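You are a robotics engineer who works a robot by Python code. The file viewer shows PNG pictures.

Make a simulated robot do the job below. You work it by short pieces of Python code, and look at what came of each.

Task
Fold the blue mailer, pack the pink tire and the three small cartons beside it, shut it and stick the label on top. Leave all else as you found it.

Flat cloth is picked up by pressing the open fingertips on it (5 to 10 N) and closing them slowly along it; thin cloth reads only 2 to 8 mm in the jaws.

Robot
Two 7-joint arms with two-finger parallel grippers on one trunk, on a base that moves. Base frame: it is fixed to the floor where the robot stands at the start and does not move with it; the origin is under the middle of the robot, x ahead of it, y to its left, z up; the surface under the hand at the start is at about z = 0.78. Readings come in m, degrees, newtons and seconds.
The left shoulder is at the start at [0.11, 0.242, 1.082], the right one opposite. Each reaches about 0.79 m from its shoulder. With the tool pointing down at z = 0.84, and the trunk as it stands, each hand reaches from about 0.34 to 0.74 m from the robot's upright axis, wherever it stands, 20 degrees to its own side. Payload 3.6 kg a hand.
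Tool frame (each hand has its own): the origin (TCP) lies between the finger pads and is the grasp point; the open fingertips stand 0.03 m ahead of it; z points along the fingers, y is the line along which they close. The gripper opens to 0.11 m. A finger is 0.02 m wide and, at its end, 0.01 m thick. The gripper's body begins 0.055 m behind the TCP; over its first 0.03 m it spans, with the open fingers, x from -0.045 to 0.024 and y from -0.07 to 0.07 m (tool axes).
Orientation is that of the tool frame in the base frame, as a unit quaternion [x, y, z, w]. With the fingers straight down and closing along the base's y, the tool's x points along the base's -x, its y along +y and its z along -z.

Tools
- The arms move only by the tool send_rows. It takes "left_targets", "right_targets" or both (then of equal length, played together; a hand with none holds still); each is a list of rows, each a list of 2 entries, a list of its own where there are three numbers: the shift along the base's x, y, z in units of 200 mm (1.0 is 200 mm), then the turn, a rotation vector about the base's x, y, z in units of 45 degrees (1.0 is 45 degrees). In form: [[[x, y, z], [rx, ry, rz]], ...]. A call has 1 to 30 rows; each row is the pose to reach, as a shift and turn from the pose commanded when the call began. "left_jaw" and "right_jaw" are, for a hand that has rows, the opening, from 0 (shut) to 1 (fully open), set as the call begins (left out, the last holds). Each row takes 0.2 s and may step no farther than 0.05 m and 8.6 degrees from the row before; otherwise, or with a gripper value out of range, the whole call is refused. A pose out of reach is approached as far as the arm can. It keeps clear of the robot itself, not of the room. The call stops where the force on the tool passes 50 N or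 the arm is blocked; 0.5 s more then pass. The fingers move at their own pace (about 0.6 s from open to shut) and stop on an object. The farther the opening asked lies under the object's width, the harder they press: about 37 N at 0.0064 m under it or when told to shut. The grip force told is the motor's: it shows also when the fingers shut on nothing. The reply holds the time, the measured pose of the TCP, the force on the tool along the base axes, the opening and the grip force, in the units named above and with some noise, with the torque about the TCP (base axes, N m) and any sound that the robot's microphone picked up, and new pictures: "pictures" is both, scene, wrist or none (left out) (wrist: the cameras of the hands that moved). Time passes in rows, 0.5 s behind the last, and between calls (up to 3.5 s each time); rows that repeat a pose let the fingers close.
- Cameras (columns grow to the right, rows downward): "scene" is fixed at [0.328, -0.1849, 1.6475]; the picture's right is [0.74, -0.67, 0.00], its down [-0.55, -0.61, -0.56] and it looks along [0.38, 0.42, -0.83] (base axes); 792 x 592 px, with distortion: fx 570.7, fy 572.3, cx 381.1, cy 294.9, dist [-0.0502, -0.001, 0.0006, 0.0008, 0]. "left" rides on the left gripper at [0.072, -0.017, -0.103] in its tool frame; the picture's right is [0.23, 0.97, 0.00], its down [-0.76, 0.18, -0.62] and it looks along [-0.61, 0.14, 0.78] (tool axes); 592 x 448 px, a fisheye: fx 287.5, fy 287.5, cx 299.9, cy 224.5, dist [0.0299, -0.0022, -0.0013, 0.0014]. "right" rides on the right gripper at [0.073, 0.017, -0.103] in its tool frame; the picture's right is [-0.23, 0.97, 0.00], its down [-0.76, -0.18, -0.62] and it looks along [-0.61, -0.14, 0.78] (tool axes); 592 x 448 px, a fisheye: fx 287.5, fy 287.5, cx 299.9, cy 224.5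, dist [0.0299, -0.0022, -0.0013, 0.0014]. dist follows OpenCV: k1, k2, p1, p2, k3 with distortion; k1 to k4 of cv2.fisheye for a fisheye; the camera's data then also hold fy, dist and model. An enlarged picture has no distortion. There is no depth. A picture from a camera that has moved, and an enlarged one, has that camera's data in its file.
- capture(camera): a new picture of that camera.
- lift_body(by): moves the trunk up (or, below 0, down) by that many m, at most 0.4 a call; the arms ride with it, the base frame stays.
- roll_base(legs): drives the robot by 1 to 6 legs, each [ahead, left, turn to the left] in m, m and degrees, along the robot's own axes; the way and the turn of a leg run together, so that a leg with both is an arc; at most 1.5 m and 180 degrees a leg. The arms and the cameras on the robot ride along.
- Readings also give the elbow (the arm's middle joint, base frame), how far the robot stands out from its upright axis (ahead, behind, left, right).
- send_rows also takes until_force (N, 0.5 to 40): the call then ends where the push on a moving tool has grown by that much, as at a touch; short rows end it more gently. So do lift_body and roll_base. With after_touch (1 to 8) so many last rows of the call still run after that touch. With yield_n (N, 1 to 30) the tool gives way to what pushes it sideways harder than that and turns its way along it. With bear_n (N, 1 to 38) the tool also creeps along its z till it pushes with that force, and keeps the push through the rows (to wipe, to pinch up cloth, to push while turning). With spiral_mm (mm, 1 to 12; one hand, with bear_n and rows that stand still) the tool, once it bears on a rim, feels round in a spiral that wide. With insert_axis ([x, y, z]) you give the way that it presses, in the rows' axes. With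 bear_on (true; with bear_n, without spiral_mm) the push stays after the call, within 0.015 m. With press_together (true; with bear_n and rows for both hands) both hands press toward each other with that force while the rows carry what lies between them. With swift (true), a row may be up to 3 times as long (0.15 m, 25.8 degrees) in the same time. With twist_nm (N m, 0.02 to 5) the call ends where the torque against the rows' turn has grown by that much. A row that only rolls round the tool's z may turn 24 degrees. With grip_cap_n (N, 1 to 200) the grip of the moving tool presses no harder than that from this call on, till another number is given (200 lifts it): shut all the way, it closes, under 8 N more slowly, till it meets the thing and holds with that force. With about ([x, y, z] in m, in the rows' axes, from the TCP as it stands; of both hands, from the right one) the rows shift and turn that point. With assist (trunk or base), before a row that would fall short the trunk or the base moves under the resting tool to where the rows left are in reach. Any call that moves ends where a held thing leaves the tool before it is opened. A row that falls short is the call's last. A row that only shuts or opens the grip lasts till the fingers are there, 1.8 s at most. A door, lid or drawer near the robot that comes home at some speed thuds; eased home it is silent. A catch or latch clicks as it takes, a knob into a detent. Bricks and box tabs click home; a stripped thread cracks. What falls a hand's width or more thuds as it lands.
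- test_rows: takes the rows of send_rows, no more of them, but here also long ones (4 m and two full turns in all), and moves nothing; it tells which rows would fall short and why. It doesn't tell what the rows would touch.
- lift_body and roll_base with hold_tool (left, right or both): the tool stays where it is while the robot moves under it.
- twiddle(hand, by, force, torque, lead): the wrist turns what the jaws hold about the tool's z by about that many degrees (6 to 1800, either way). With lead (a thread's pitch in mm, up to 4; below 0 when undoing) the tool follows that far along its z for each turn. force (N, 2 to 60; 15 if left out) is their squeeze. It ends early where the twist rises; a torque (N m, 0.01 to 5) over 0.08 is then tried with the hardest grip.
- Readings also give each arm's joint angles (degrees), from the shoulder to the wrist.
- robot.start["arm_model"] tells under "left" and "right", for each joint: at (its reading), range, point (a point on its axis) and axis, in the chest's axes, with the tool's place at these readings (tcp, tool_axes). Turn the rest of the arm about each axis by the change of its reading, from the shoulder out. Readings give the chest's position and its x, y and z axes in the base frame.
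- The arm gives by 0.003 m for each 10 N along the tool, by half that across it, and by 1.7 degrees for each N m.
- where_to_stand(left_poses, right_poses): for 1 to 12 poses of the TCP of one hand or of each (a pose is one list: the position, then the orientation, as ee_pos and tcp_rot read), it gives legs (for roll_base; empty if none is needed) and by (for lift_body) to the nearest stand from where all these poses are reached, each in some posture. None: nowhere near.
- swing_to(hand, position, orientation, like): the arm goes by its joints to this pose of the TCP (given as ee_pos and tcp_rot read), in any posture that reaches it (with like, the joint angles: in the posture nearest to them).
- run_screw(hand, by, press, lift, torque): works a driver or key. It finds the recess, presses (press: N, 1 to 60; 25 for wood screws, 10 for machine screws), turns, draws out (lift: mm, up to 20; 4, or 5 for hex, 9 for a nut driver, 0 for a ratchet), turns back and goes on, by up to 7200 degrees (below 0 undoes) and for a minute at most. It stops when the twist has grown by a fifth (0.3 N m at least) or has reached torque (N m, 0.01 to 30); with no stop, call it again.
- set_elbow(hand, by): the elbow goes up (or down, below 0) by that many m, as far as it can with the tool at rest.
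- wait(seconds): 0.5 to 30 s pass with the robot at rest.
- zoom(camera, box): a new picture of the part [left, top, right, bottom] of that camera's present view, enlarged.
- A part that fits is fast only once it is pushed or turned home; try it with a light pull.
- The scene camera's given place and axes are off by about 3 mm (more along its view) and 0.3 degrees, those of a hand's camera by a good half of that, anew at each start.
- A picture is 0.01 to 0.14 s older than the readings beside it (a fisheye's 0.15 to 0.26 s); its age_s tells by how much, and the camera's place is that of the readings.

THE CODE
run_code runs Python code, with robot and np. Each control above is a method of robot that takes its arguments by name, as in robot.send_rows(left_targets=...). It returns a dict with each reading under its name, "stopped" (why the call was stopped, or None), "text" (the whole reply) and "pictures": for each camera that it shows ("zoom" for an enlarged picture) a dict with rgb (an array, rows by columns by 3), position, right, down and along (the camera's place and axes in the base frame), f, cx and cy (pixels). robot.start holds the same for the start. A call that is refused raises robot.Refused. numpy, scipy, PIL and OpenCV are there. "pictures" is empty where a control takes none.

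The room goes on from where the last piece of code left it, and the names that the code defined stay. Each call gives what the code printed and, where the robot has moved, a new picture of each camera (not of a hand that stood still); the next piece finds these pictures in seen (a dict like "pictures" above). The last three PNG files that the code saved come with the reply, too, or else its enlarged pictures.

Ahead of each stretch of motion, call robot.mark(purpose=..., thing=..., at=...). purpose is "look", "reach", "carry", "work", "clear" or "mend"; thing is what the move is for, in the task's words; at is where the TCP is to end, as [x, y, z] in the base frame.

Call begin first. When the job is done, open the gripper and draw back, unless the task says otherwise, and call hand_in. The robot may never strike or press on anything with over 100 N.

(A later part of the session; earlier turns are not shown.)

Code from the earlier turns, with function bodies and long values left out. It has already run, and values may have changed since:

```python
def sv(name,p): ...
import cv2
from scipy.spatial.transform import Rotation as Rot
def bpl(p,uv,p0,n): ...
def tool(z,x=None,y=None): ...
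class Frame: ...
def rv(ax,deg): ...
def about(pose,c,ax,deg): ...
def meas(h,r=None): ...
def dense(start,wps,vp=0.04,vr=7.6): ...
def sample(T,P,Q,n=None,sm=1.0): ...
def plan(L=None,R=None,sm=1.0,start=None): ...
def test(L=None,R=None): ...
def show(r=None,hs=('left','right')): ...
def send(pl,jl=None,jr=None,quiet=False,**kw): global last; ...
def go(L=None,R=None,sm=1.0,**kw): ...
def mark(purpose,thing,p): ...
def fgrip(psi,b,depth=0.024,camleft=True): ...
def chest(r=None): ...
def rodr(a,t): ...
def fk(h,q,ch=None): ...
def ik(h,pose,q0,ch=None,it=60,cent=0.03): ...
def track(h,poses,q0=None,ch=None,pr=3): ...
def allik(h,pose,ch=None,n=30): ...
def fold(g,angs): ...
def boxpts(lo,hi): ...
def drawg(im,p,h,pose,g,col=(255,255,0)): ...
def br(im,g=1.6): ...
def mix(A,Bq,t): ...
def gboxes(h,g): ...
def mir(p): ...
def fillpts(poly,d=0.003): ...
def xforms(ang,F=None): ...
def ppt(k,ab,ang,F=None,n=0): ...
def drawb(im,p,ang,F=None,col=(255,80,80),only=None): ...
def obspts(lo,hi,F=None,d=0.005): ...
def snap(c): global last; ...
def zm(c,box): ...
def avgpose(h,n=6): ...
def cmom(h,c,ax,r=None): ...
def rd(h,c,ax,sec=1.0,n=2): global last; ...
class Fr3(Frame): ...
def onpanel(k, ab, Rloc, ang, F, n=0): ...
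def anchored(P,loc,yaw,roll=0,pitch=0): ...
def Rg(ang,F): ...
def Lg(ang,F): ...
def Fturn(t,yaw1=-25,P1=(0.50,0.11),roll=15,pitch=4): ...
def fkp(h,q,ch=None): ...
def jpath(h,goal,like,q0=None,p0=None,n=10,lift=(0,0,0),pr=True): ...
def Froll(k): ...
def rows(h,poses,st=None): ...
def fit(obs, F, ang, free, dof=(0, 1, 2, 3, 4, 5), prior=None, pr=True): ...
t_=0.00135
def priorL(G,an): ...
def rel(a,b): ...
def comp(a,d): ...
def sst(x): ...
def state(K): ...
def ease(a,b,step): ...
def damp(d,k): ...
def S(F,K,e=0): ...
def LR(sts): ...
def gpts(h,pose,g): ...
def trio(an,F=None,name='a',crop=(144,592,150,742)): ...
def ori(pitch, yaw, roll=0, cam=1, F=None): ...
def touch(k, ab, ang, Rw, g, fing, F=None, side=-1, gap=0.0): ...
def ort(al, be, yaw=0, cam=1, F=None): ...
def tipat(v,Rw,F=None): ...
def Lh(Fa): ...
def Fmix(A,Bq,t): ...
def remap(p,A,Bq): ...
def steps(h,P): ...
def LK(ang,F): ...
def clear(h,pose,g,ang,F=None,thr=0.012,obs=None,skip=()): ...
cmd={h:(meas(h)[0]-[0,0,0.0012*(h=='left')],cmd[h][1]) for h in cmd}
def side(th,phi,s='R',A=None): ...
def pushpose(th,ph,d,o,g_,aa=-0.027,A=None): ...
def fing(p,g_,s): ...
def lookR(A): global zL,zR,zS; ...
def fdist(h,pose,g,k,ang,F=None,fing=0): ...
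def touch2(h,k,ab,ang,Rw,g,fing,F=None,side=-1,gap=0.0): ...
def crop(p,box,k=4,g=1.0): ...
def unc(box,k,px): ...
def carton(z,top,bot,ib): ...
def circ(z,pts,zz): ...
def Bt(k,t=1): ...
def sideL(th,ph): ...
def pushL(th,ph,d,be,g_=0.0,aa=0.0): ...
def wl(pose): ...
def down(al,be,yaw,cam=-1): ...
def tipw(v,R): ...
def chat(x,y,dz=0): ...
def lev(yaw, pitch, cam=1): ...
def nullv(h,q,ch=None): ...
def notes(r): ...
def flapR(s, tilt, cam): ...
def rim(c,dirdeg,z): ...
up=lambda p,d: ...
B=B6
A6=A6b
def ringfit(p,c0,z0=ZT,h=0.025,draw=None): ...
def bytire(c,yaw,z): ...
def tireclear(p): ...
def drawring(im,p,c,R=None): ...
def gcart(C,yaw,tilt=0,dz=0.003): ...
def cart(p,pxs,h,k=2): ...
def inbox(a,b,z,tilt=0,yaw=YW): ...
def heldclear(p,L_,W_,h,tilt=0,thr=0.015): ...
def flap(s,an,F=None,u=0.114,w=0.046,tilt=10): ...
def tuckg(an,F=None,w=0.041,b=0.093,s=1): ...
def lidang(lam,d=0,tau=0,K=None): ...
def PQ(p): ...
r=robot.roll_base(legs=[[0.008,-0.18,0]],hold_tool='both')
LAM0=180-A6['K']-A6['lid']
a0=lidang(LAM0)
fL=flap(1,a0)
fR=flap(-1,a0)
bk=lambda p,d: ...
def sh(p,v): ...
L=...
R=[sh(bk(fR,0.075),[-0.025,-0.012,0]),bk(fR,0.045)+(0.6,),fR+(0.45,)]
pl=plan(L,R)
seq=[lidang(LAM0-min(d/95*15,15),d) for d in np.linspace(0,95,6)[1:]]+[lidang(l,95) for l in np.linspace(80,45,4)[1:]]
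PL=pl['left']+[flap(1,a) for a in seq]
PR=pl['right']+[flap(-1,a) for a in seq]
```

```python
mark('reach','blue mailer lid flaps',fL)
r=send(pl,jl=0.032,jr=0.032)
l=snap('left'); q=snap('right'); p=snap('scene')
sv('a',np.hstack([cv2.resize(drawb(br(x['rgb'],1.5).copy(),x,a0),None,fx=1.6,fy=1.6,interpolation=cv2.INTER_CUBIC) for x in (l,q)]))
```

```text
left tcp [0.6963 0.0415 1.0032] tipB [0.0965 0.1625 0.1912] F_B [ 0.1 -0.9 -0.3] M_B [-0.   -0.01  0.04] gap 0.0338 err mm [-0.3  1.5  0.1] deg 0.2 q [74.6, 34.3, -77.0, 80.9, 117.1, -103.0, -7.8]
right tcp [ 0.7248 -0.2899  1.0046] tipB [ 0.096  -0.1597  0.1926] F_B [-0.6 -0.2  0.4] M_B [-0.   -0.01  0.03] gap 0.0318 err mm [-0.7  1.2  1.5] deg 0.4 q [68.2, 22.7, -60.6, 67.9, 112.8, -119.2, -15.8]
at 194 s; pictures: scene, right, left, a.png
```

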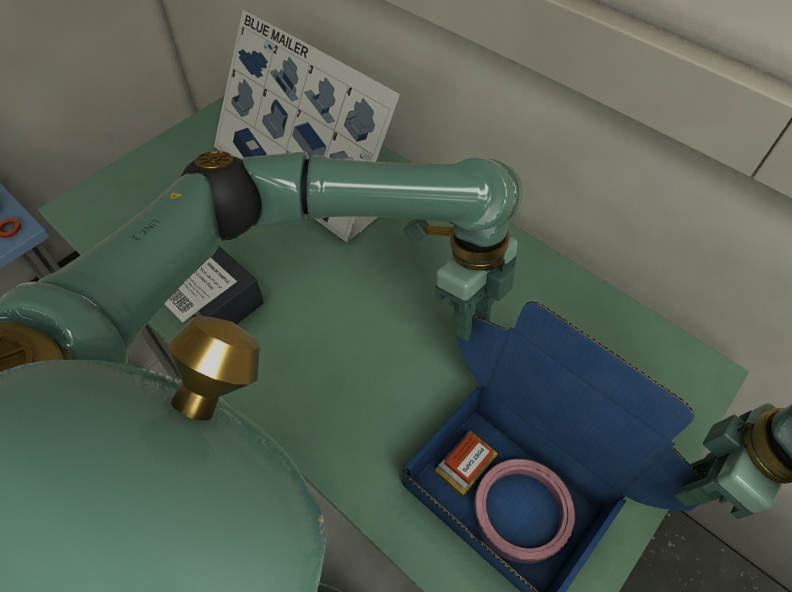

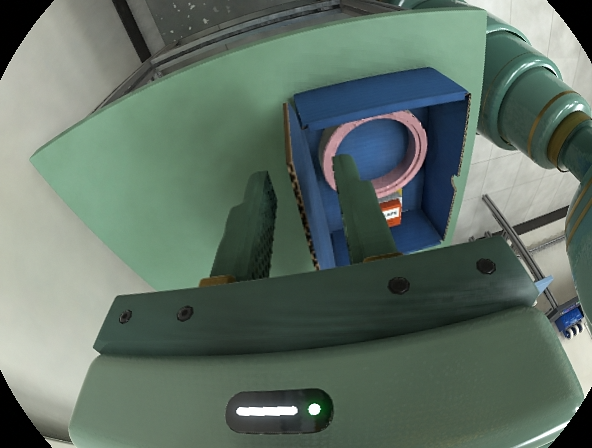

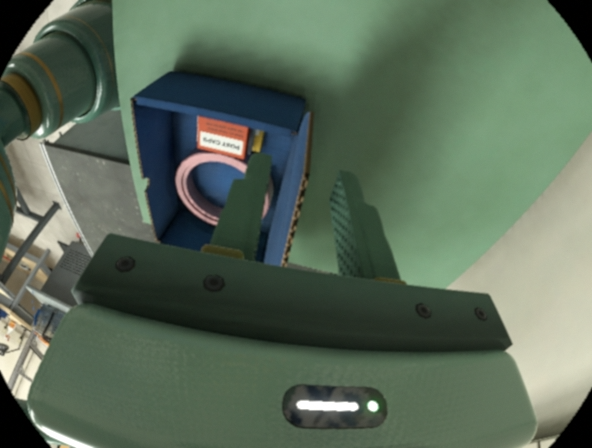

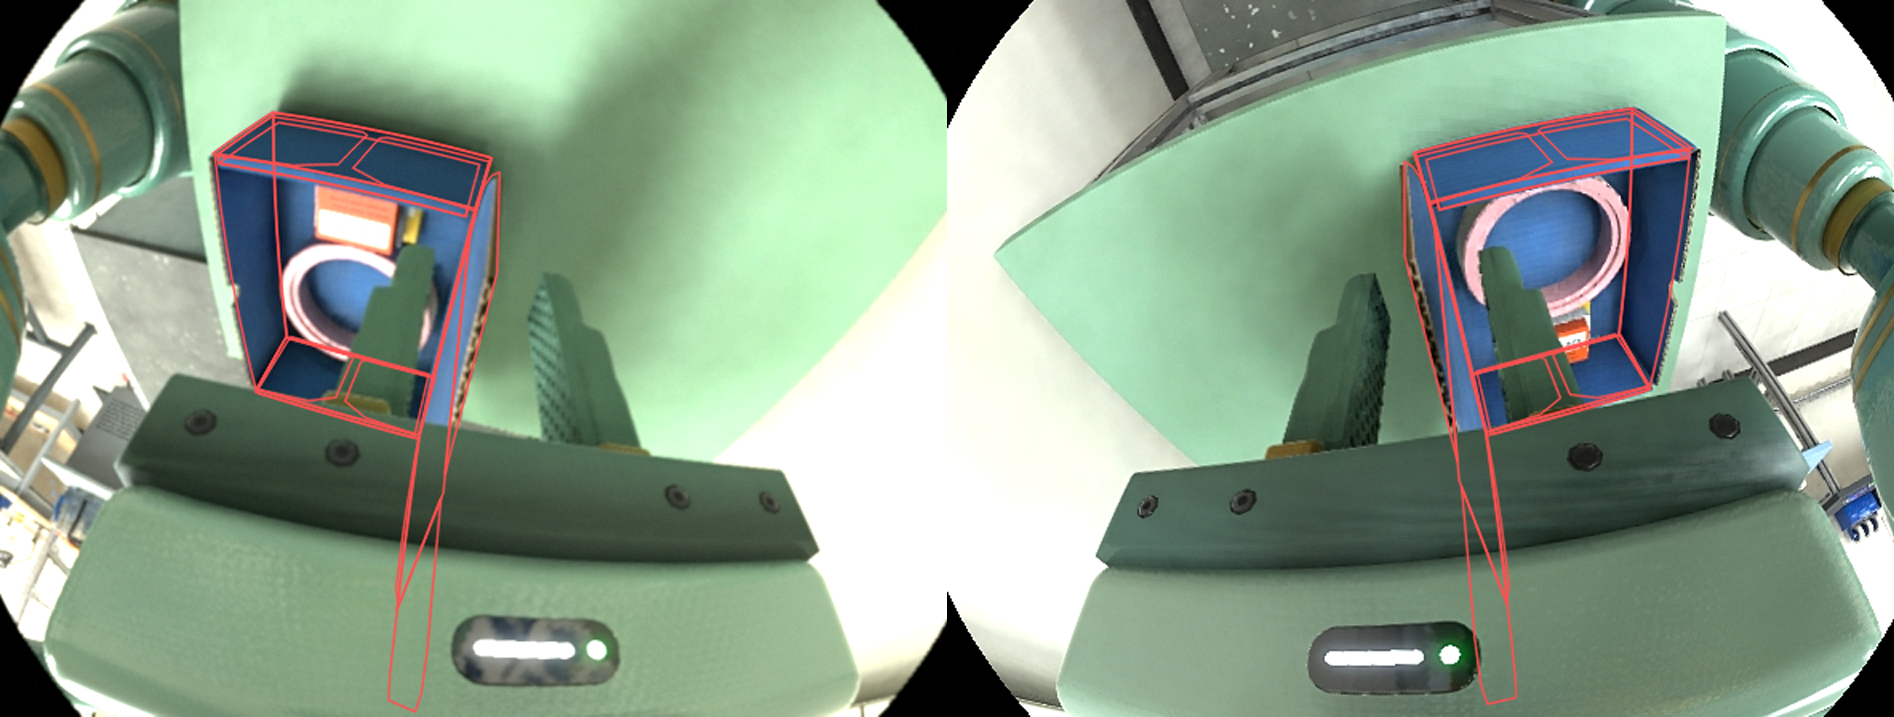

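```python
mark('work','blue mailer lid flaps',flap(1,lidang(82,95)))
r=send({h:[cmd[h]] for h in cmd},jl=0.0,jr=0.0,grip_cap_n=20); print(r['left_gripper_force'],r['right_gripper_force'])
def pf(k,an,F=None):
    R,t=xforms(an,F)[k]; return (t,Rot.from_matrix(R))
PK={'left':'dL','right':'dR'}; GR={}
for h in cmd:
    cmd[h]=(meas(h)[0],cmd[h][1]); GR[h]=rel(pf(PK[h],a0),cmd[h]); print(h,(GR[h][0]+GR[h][1].apply([0,0,.03])))
ds=ease(0,95,7.4); lam=[LAM0-6*sst(d/95) for d in ds]; seq=[lidang(l_,d) for l_,d in zip(lam,ds)]+[lidang(86,95),lidang(82,95)]
pl={h:[comp(pf(PK[h],a),GR[h]) for a in seq] for h in cmd}
print(len(seq),[steps(h,pl[h]) for h in pl],[clear(h,pl[h][-1],0.003,seq[-1],skip=(PK[h],)) for h in pl])
ok=all(0.001<r[h+'_finger_gap']<0.004 for h in cmd) and all(np.linalg.norm(r[h+'_ft_force'])<6 for h in cmd)
if ok:
    r=send(pl); an=seq[-1]
    l=snap('left'); q=snap('right')
    sv('a',np.hstack([cv2.resize(drawb(br(x['rgb'],1.5).copy(),x,an),None,fx=1.6,fy=1.6,interpolation=cv2.INTER_CUBIC) for x in (l,q)]))
```

```text
left tcp [0.6977 0.0418 1.0017] tipB [0.098  0.1628 0.1897] F_B [-0.3  2.  -0.2] M_B [-0.01 -0.1  -0.02] gap 0.0021 err mm [ 1.1  1.8 -1.4] deg 0.2 q [74.5, 34.3, -77.0, 81.0, 116.9, -102.9, -7.7]
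right tcp [ 0.7249 -0.2901  1.0048] tipB [ 0.0963 -0.1598  0.1928] F_B [ 0.3 -2.3 -0.5] M_B [ 0.08  0.02 -0.04] gap 0.0022 err mm [-0.6  1.   1.7] deg 0.3 q [68.0, 22.9, -60.3, 68.0, 112.7, -118.8, -16.1]
36.9 36.5
left [ 0.2747  0.1627 -0.0013]
right [ 0.2776 -0.1599  0.0007]
16 [(np.float64(0.011), np.float64(7.3)), (np.float64(0.011), np.float64(7.3))] [{}, {}]
left tcp [ 0.6156 -0.0229  0.997 ] tipB [0.0229 0.1111 0.1859] F_B [ 0.1  0.6 -3.1] M_B [ 0.17 -0.05 -0.05] gap 0.002 err mm [ 0.6 -1.1  3.2] deg 0.3 q [82.2, 32.1, -97.2, 115.2, 88.0, -100.7, 128.1]
right tcp [ 0.6368 -0.2419  0.9978] tipB [ 0.025  -0.1099  0.1867] F_B [-0.3 -0.7  5. ] M_B [0.01 0.13 0.1 ] gap 0.0022 err mm [0.1 0.5 0.7] deg 0.4 q [66.8, 31.9, -77.8, 111.0, 85.4, -109.2, 110.1]
at 199 s; pictures: scene, right, left, a.png
```

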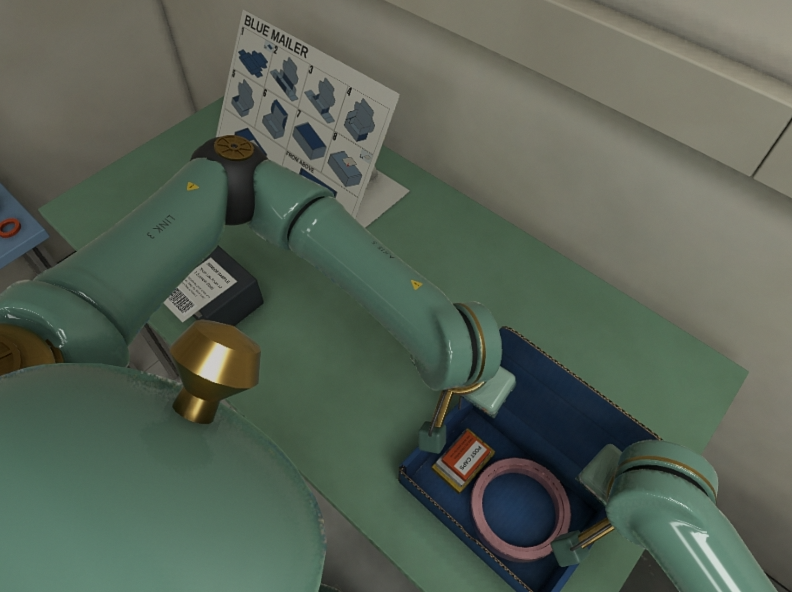

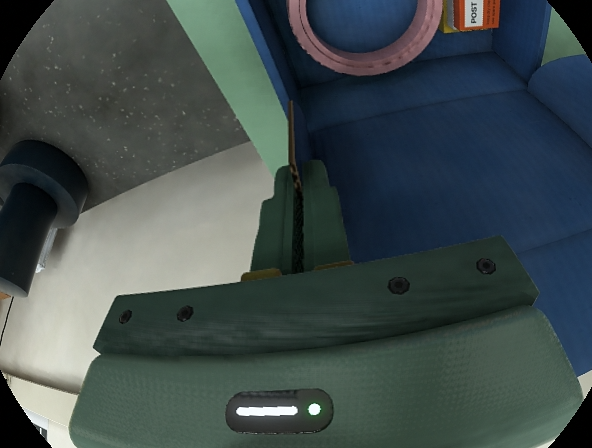

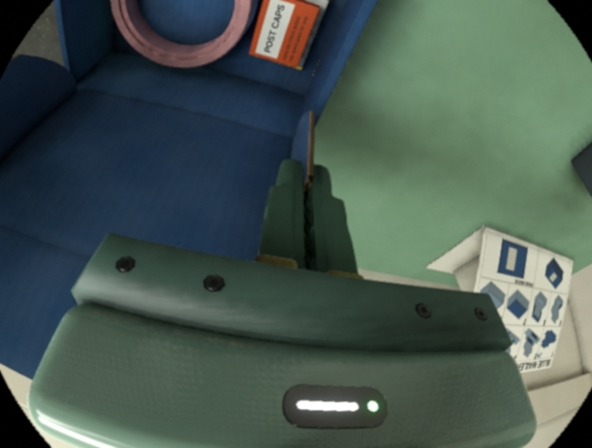

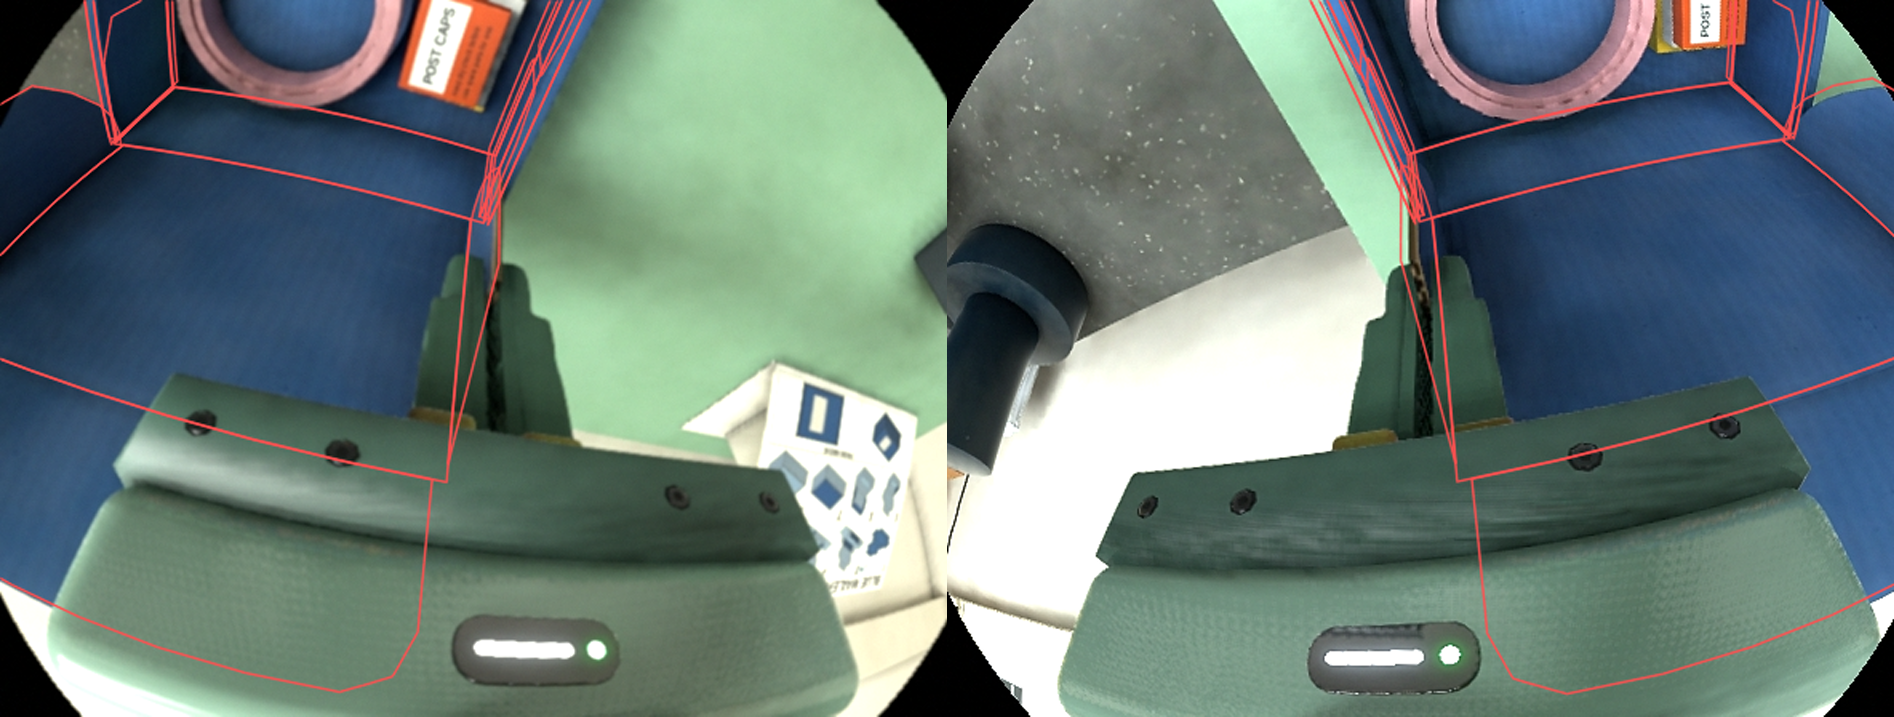

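```python
zl=zm('left',(230,0,400,170)); zr=zm('right',(210,10,380,180)); zs=zm('scene',(385,400,625,592))
sv('a',np.hstack([br(zl['rgb'],2.2),br(zr['rgb'],2.2)]))
sv('b',drawb(br(zs['rgb'],2.2),zs,an))
zl2=zm('left',(0,20,140,160)); zr2=zm('right',(452,10,592,150)); sv('c',np.hstack([br(zl2['rgb'],2.5),br(zr2['rgb'],2.5)]))
print(zl['rgb'].shape,zl2['rgb'].shape)
```

```text
(592, 592, 3) (592, 592, 3)
at 199 s; pictures: a.png, b.png, c.png
```

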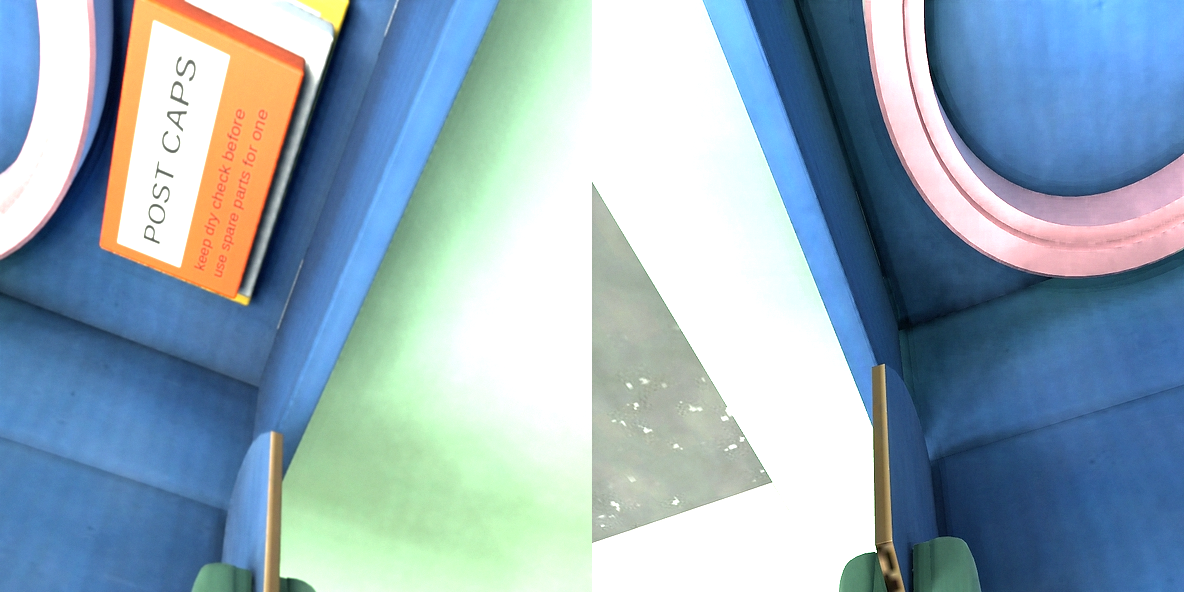

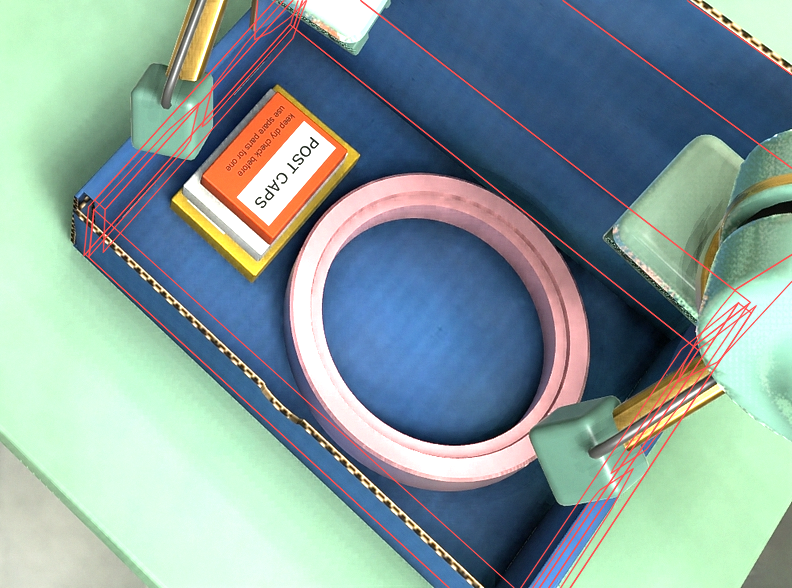

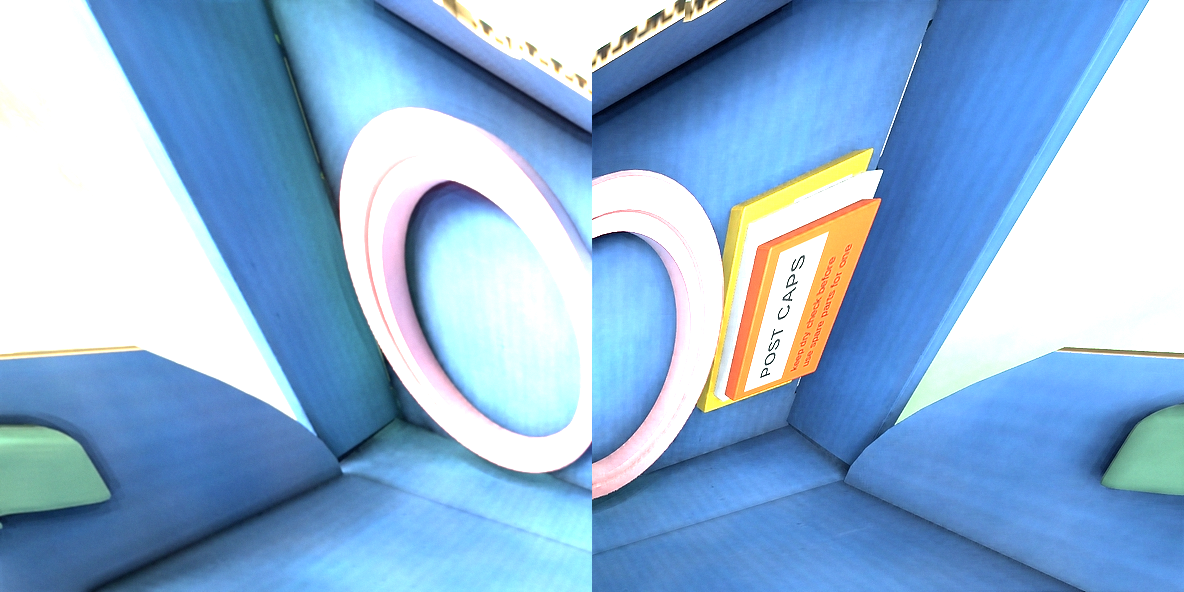

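```python
obs=[(zs,'base',(-0.0856,0.1268,-t_),(72,243)),(zs,'oL',(-0.0852,0.2045,-t_),(76,198)),(zl,'base',(0.083,0.1177,t_),(258,388)),(zr,'base',(0.083,-0.1177,t_),(308,330)),
     (zl2,'base',(0.083,-0.1177,t_),(396,418),0.002),(zr2,'base',(0.083,0.1177,t_),(197,424),0.002),(zl2,'lid',(0.163,-0.114,t_),(341,472),0.002),(zr2,'lid',(0.163,0.114,t_),(254,480),0.002)]
B7,an7=fit(obs,B,an,[],dof=(0,1,2,3,5))
B7b,_=fit(obs,B,an,[],dof=(0,1,5))
for h in cmd:
    m=meas(h); g=rel(pf(PK[h],an,B7b),m); print(h,g[0]+g[1].apply([0,0,.03]),np.degrees((g[1]*GR[h][1].inv()).as_rotvec()).round(1))
```

```text
o [ 0.6078 -0.1295  0.7878] ypr [ 4.4  1.2 -0.1] {'F': 90.0, 'K': 89.3, 'oR': 90.0, 'sR': 90.0, 'iR': 90.0, 'eFR': 90.0, 'eKR': 90.0, 'eKL': 90.0, 'eFL': 90.0, 'oL': 90.0, 'sL': 90.0, 'iL': 90.0, 'lid': 8.7, 'dL': 95.0, 'dR': 95.0, 'tuck': 0.0} res [1.6 0.9 2.3 2.5 1.6 1.2 1.  1. ]
o [ 0.6098 -0.1288  0.7826] ypr [4.2 0.  0. ] {'F': 90.0, 'K': 89.3, 'oR': 90.0, 'sR': 90.0, 'iR': 90.0, 'eFR': 90.0, 'eKR': 90.0, 'eKL': 90.0, 'eFL': 90.0, 'oL': 90.0, 'sL': 90.0, 'iL': 90.0, 'lid': 8.7, 'dL': 95.0, 'dR': 95.0, 'tuck': 0.0} res [1.  2.  1.8 2.  2.5 3.1 1.9 2.8]
left [0.2778 0.1623 0.005 ] [ 0.6 -0.4  0.1]
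right [ 0.2779 -0.1565 -0.0037] [ 0.4  0.2 -0.1]
at 199 s; pictures: none, as the robot has not moved
```

```python
lams=ease(82,45,4.8); seq=[lidang(l_,95) for l_ in lams]
GR0=dict(GR); off={'left':np.array([-0.0035,0,0]),'right':np.array([0.0003,0,0])}
pl={h:[comp(pf(PK[h],a),(GR0[h][0]+off[h]*min(1,(i+1)/2),GR0[h][1])) for i,a in enumerate(seq)] for h in cmd}
for h in cmd: GR[h]=(GR0[h][0]+off[h],GR0[h][1])
print(len(seq),[steps(h,pl[h]) for h in pl],[clear(h,pl[h][-1],0.003,seq[-1],skip=(PK[h],),thr=0.03) for h in pl])
t=robot.test_rows(left_targets=rows('left',pl['left']),right_targets=rows('right',pl['right']))['text']; print(t)
if 'every row' in t:
    mark('work','blue mailer lid',pl['left'][-1]); r=send(pl,until_force=14); an=seq[-1]; print(r['left_elbow'],r['right_elbow'])
    l=snap('left'); q=snap('right')
    sv('a',np.hstack([cv2.resize(drawb(br(x['rgb'],1.5).copy(),x,an),None,fx=1.6,fy=1.6,interpolation=cv2.INTER_CUBIC) for x in (l,q)]))
```

```text
9 [(np.float64(0.013), np.float64(4.6)), (np.float64(0.012), np.float64(4.6))] [{'tuck': 'motor 17'}, {'tuck': 'motor 14'}]
every row is in reach
left tcp [ 0.5496 -0.0287  0.924 ] tipB [-0.028   0.111   0.1243] F_B [-1.1 -1.1 -1.2] M_B [ 0.03 -0.2  -0.07] gap 0.002 err mm [-2.2 -1.4  2.9] deg 0.2 q [53.9, 28.8, -107.5, 122.6, 32.3, -126.0, 156.7]
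right tcp [ 0.5708 -0.2492  0.9293] tipB [-0.0259 -0.1116  0.1298] F_B [0.7 1.  5.4] M_B [-0.21 -0.11  0.01] gap 0.0023 err mm [ 2.4 -0.9  1.4] deg 0.8 q [45.5, 37.7, -95.3, 124.3, 14.1, -102.1, 128.7]
[0.4423, 0.2335, 1.0958] [0.397, -0.5432, 1.0869]
at 203 s; pictures: scene, right, left, a.png
```

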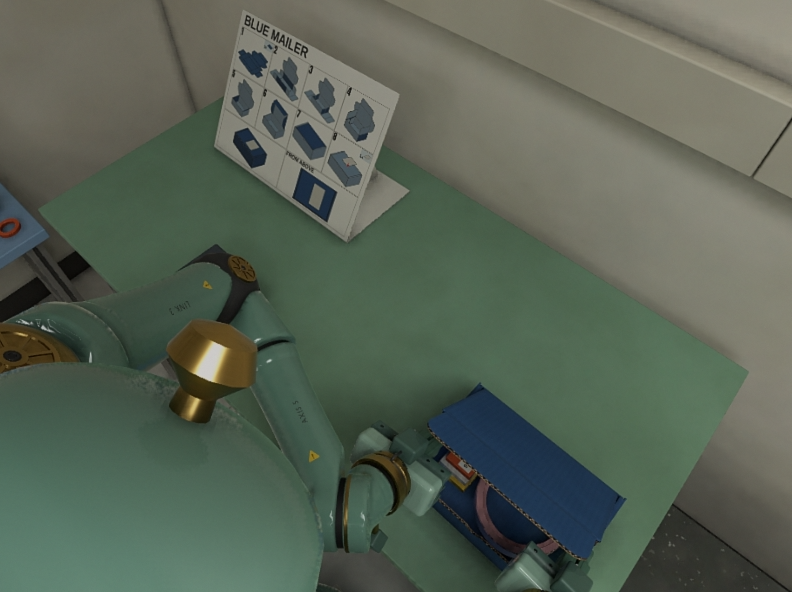

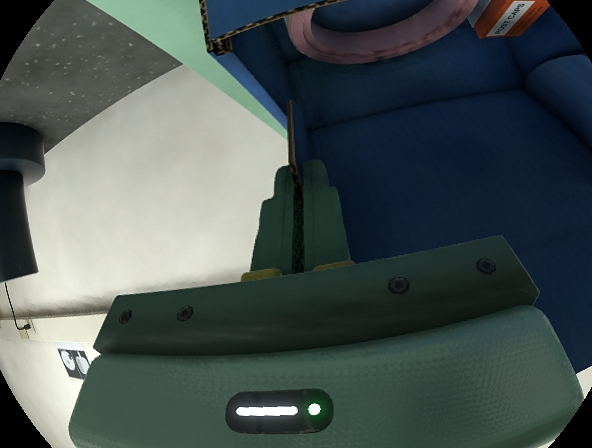

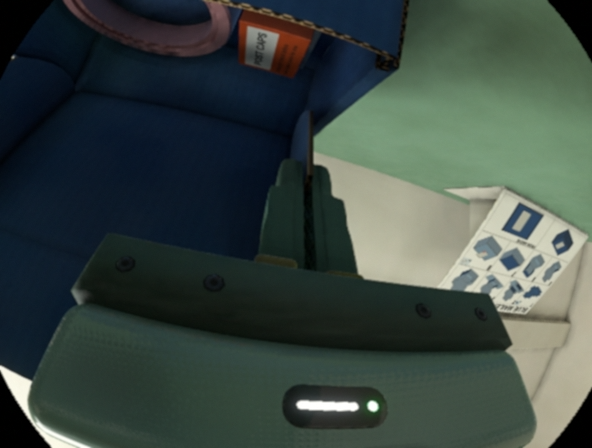

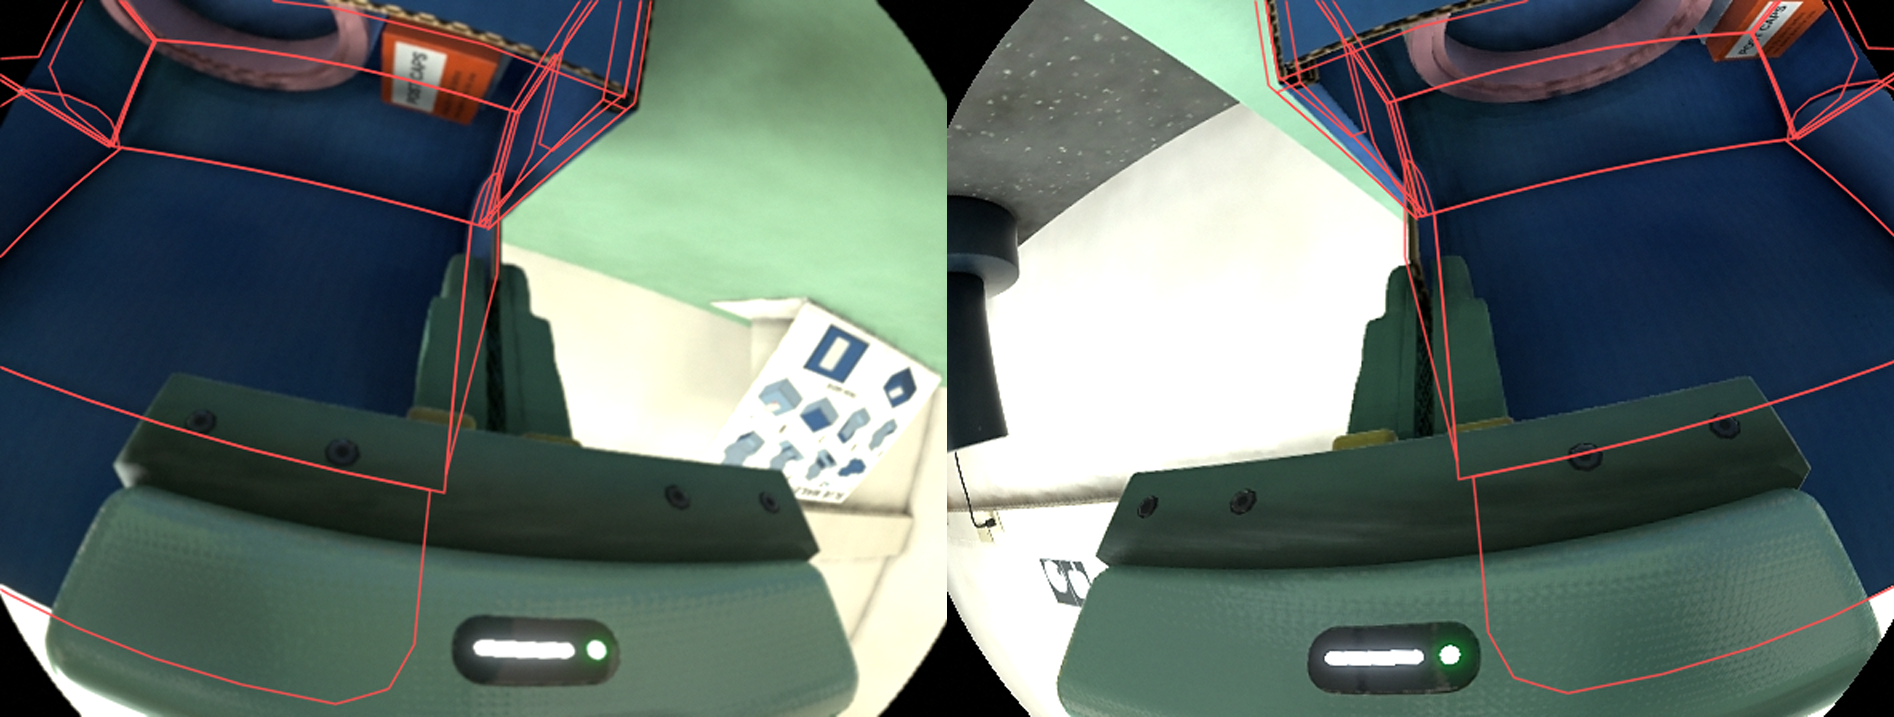

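```python
zl=zm('left',(250,30,420,200)); zr=zm('right',(185,20,355,190)); zs=zm('scene',(410,365,650,592))
sv('a',np.hstack([br(zl['rgb'],2.6),br(zr['rgb'],2.6)]))
sv('b',br(zs['rgb'],2.2))
zl2=zm('left',(0,40,110,150)); zr2=zm('right',(482,30,592,140)); sv('c',np.hstack([br(zl2['rgb'],2.5),br(zr2['rgb'],2.5)]))
```

```text
at 203 s; pictures: a.png, b.png, c.png
```

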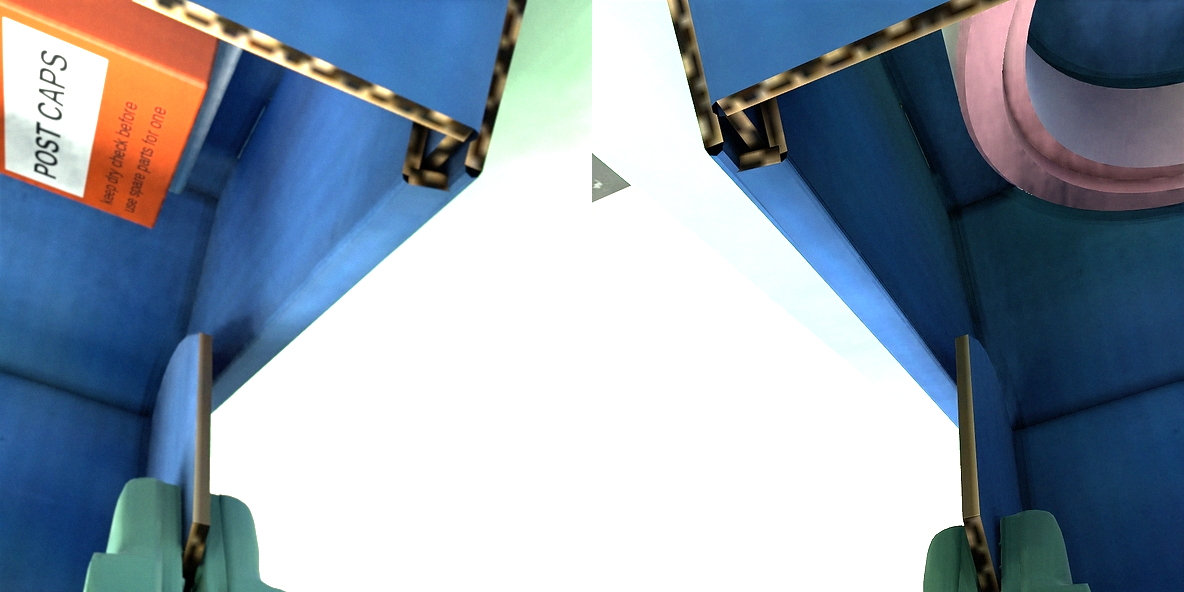

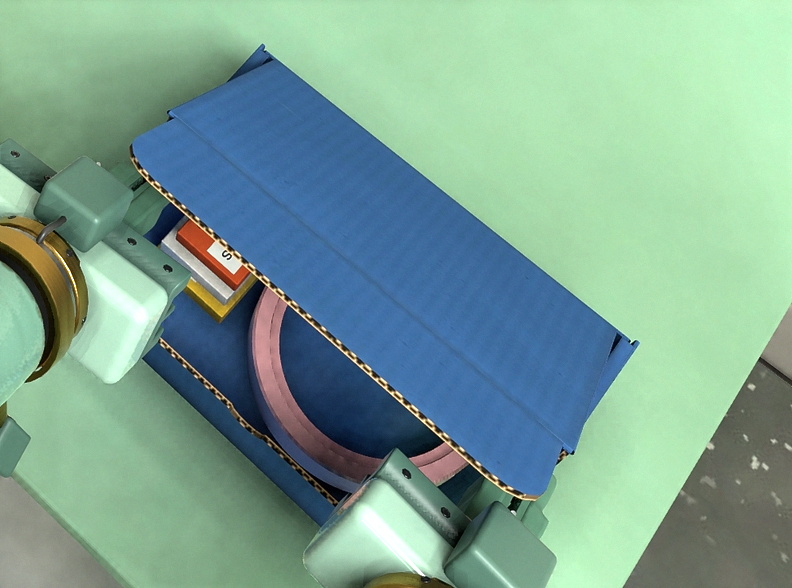

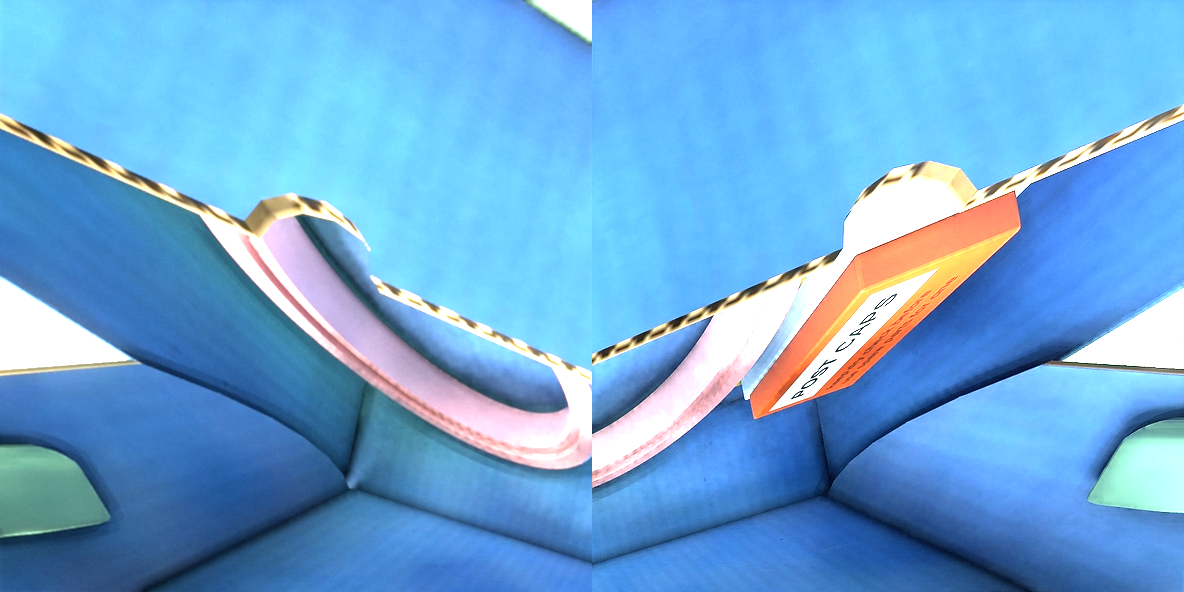

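```python
obs=[(zs,'oL',(0.0852,0.2045,-t_),(264,45)),(zs,'oR',(0.0852,-0.2045,-t_),(638,343)),(zs,'lid',(0.3272,0.1155,-t_),(169,112)),(zs,'lid',(0.3272,-0.1155,-t_),(575,453)),
     (zl,'oL',(-0.0852,0.2045,-t_),(480,174)),(zl,'base',(0.083,0.1177,t_),(218,198),0.002),(zr,'oR',(-0.0852,-0.2045,-t_),(114,150)),(zr,'base',(0.083,-0.1177,t_),(358,210),0.002),
     (zl,'F',(-0.1617,0.123,-t_),(474,130)),(zr,'F',(-0.1617,-0.123,-t_),(124,101)),
     (zl,'dL',(0.296,0.1835),(200,524)),(zr,'dR',(0.296,-0.1835),(380,518)),(zl,'dL',(0.234,0.1835),(205,334)),(zr,'dR',(0.234,-0.1835),(369,336))]
B8,an8=fit(obs,B,an,['F','K','lid','dL','dR'],dof=(0,1,2,3,4,5))
B8b,an8b=fit(obs,B,an,['F','lid','dL','dR'],dof=(0,1,5))
m=meas('left'); 
for nm,px in (('tip outer',(121,484)),('step',(108,551)),('step outer',(88,556)),('tip inner',(181,484))):
    P=bpl(zl,px,m[0]+m[1].apply([0.01,0,0]),m[1].apply([1,0,0])); print(nm,m[1].inv().apply(P-m[0]))
sv('a',drawb(br(zs['rgb'],2.0),zs,an8,B8))
```

```text
o [ 0.6174 -0.132   0.7807] ypr [ 4.2 -0.1 -0.8] {'F': 87.5, 'K': 92.2, 'oR': 90.0, 'sR': 90.0, 'iR': 90.0, 'eFR': 90.0, 'eKR': 90.0, 'eKL': 90.0, 'eFL': 90.0, 'oL': 90.0, 'sL': 90.0, 'iL': 90.0, 'lid': 41.0, 'dL': 96.3, 'dR': 94.6, 'tuck': 0.0} res [0.9 1.2 0.8 0.4 0.2 0.4 0.5 1.1 0.5 0.4 0.2 0.1 0.3 0.5]
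o [ 0.6147 -0.1321  0.7826] ypr [4.3 0.  0. ] {'F': 86.3, 'K': 89.3, 'oR': 90.0, 'sR': 90.0, 'iR': 90.0, 'eFR': 90.0, 'eKR': 90.0, 'eKL': 90.0, 'eFL': 90.0, 'oL': 90.0, 'sL': 90.0, 'iL': 90.0, 'lid': 45.4, 'dL': 95.9, 'dR': 94.5, 'tuck': 0.0} res [2.  1.  0.6 0.9 2.2 0.6 1.2 1.2 2.  1.5 0.5 1.  0.3 0.3]
tip outer [ 0.01   -0.0122  0.0235]
step [ 0.01   -0.013   0.0004]
step outer [ 0.01   -0.0158 -0.0021]
tip inner [ 0.01   -0.0014  0.0286]
at 203 s; pictures: a.png
```

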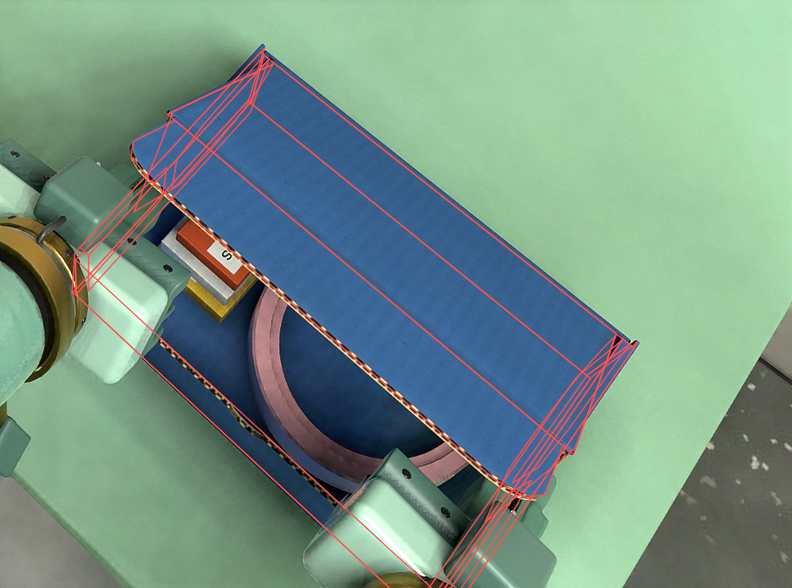

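```python
B=B8; A6=dict(an8); anc=dict(an8)
WT,BT=0.047,0.098
gK=tuckg(anc,w=WT,b=BT); pre=tuckg(anc,w=WT,b=0.135)
c=(meas('left')[0],cmd['left'][1]); cmd['left']=c
tip=lambda p:p[0]+p[1].apply([0,0,.03])
p1=bk(c,0.040); t1=B.inv(tip(p1)); t2=B.inv(tip(pre)); print(t1,t2,np.degrees((pre[1]*c[1].inv()).magnitude()))
L=[bk(c,0.012)+(0.4,),(p1[0]+B.R.apply([0,0.003,0]),p1[1],0.6)]
for s,bb in ((0.12,0.035),(0.35,0.055),(0.6,0.05),(0.85,0.025)):
    v=t1+(t2-t1)*s; v[1]=t1[1]+(t2[1]-t1[1])*s+bb; L.append(tipat(v,mix(c[1],pre[1],s)))
L+=[pre,gK+(0.4,)]
pl=plan(L); pl['left']=[c]+pl['left']; print(len(pl['left']),steps('left',pl['left']))
print([(i,clear('left',p,0.024,anc,thr=0.012)) for i,p in enumerate(pl['left']) if clear('left',p,0.024,anc,thr=0.012)])
fold=[tuckg(lidang(l_,90,t),w=WT,b=BT) for l_,t in ((44,25),(40,50),(35,75),(30,102),(19,102))]
track('left',pl['left']+fold,pr=4); test(pl['left']+fold)
```

```text
[-0.0661  0.1075  0.1502] [-0.064   0.135   0.2323] 117.723711202937
22 (np.float64(0.021), np.float64(7.5))
[(0, {'dL': 'tip+ 11'}), (1, {'dL': 'tip+ 11'}), (2, {'dL': 'tip- 12'}), (20, {'tuck': 'tip+ 12'}), (21, {'tuck': 'tip- 12'})]
0 [  51.   30. -104.  123.   30. -125.  152.] err 0.000 elb [0.43 0.24 1.09] wr [ 0.39 -0.05  1.03]
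4 [  44.   42. -104.  134.    7. -116.  138.] err 0.000 elb [0.38 0.3  1.09] wr [0.35 0.01 1.04]
8 [  52.   62. -119.  132.  -40.  -77.  128.] err 0.000 elb [0.35 0.37 1.16] wr [0.34 0.12 1.01]
12 [  56.   71. -116.  121.  -90.  -51.  144.] err 0.000 elb [0.32 0.39 1.2 ] wr [0.39 0.2  0.99]
16 [  70.   66. -122.  109. -127.  -54.  171.] err 0.000 elb [0.36 0.38 1.21] wr [0.47 0.23 1.  ]
20 [  87.   52. -138.  105. -124.  -61.  168.] err 0.000 elb [0.43 0.34 1.24] wr [0.53 0.19 1.01]
24 [  61.   49. -119.   91. -135.  -62.   83.] err 0.000 elb [0.41 0.33 1.15] wr [0.5  0.18 0.92]
26 [  50.   42. -111.   74. -138.  -70.   46.] err 0.000 elb [0.4  0.29 1.1 ] wr [0.51 0.18 0.86]
every row is in reach
at 203 s; pictures: scene
```

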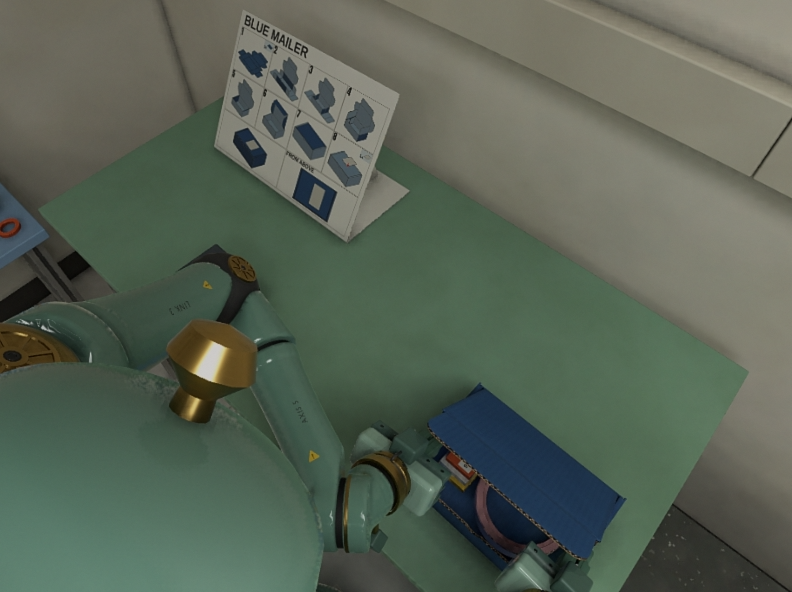

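```python
pl=plan(L[:-2]+[pre+(0.8,)]); pl['left']=[c]+pl['left']
mark('reach','blue mailer tuck flap',gK); r=send(pl,jl=0.024); show(hs=('right',)); print(r['left_elbow'])
l=snap('left'); q=snap('right')
sv('a',np.hstack([cv2.resize(drawb(br(x['rgb'],1.5).copy(),x,anc),None,fx=1.6,fy=1.6,interpolation=cv2.INTER_CUBIC) for x in (l,q)]))
```

```text
left tcp [0.5392 0.0273 1.0101] tipB [-0.0631  0.1342  0.2306] F_B [0.3 0.7 0.3] M_B [ 0.04  0.02 -0.04] gap 0.0241 err mm [ 1.  -0.7 -1.7] deg 0.1 q [88.0, 55.1, -140.0, 103.0, -126.0, -65.3, 172.3]
right tcp [ 0.5701 -0.2494  0.9277] tipB [-0.0293 -0.114   0.1302] F_B [-0.9 -0.1  2.2] M_B [-0.21 -0.3   0.01] gap 0.0023 err mm [ 1.7 -1.1 -0.2] deg 0.8 q [45.5, 37.8, -95.4, 124.4, 14.0, -102.2, 128.7]
[0.4182, 0.3508, 1.2415]
at 208 s; pictures: scene, left, a.png
```

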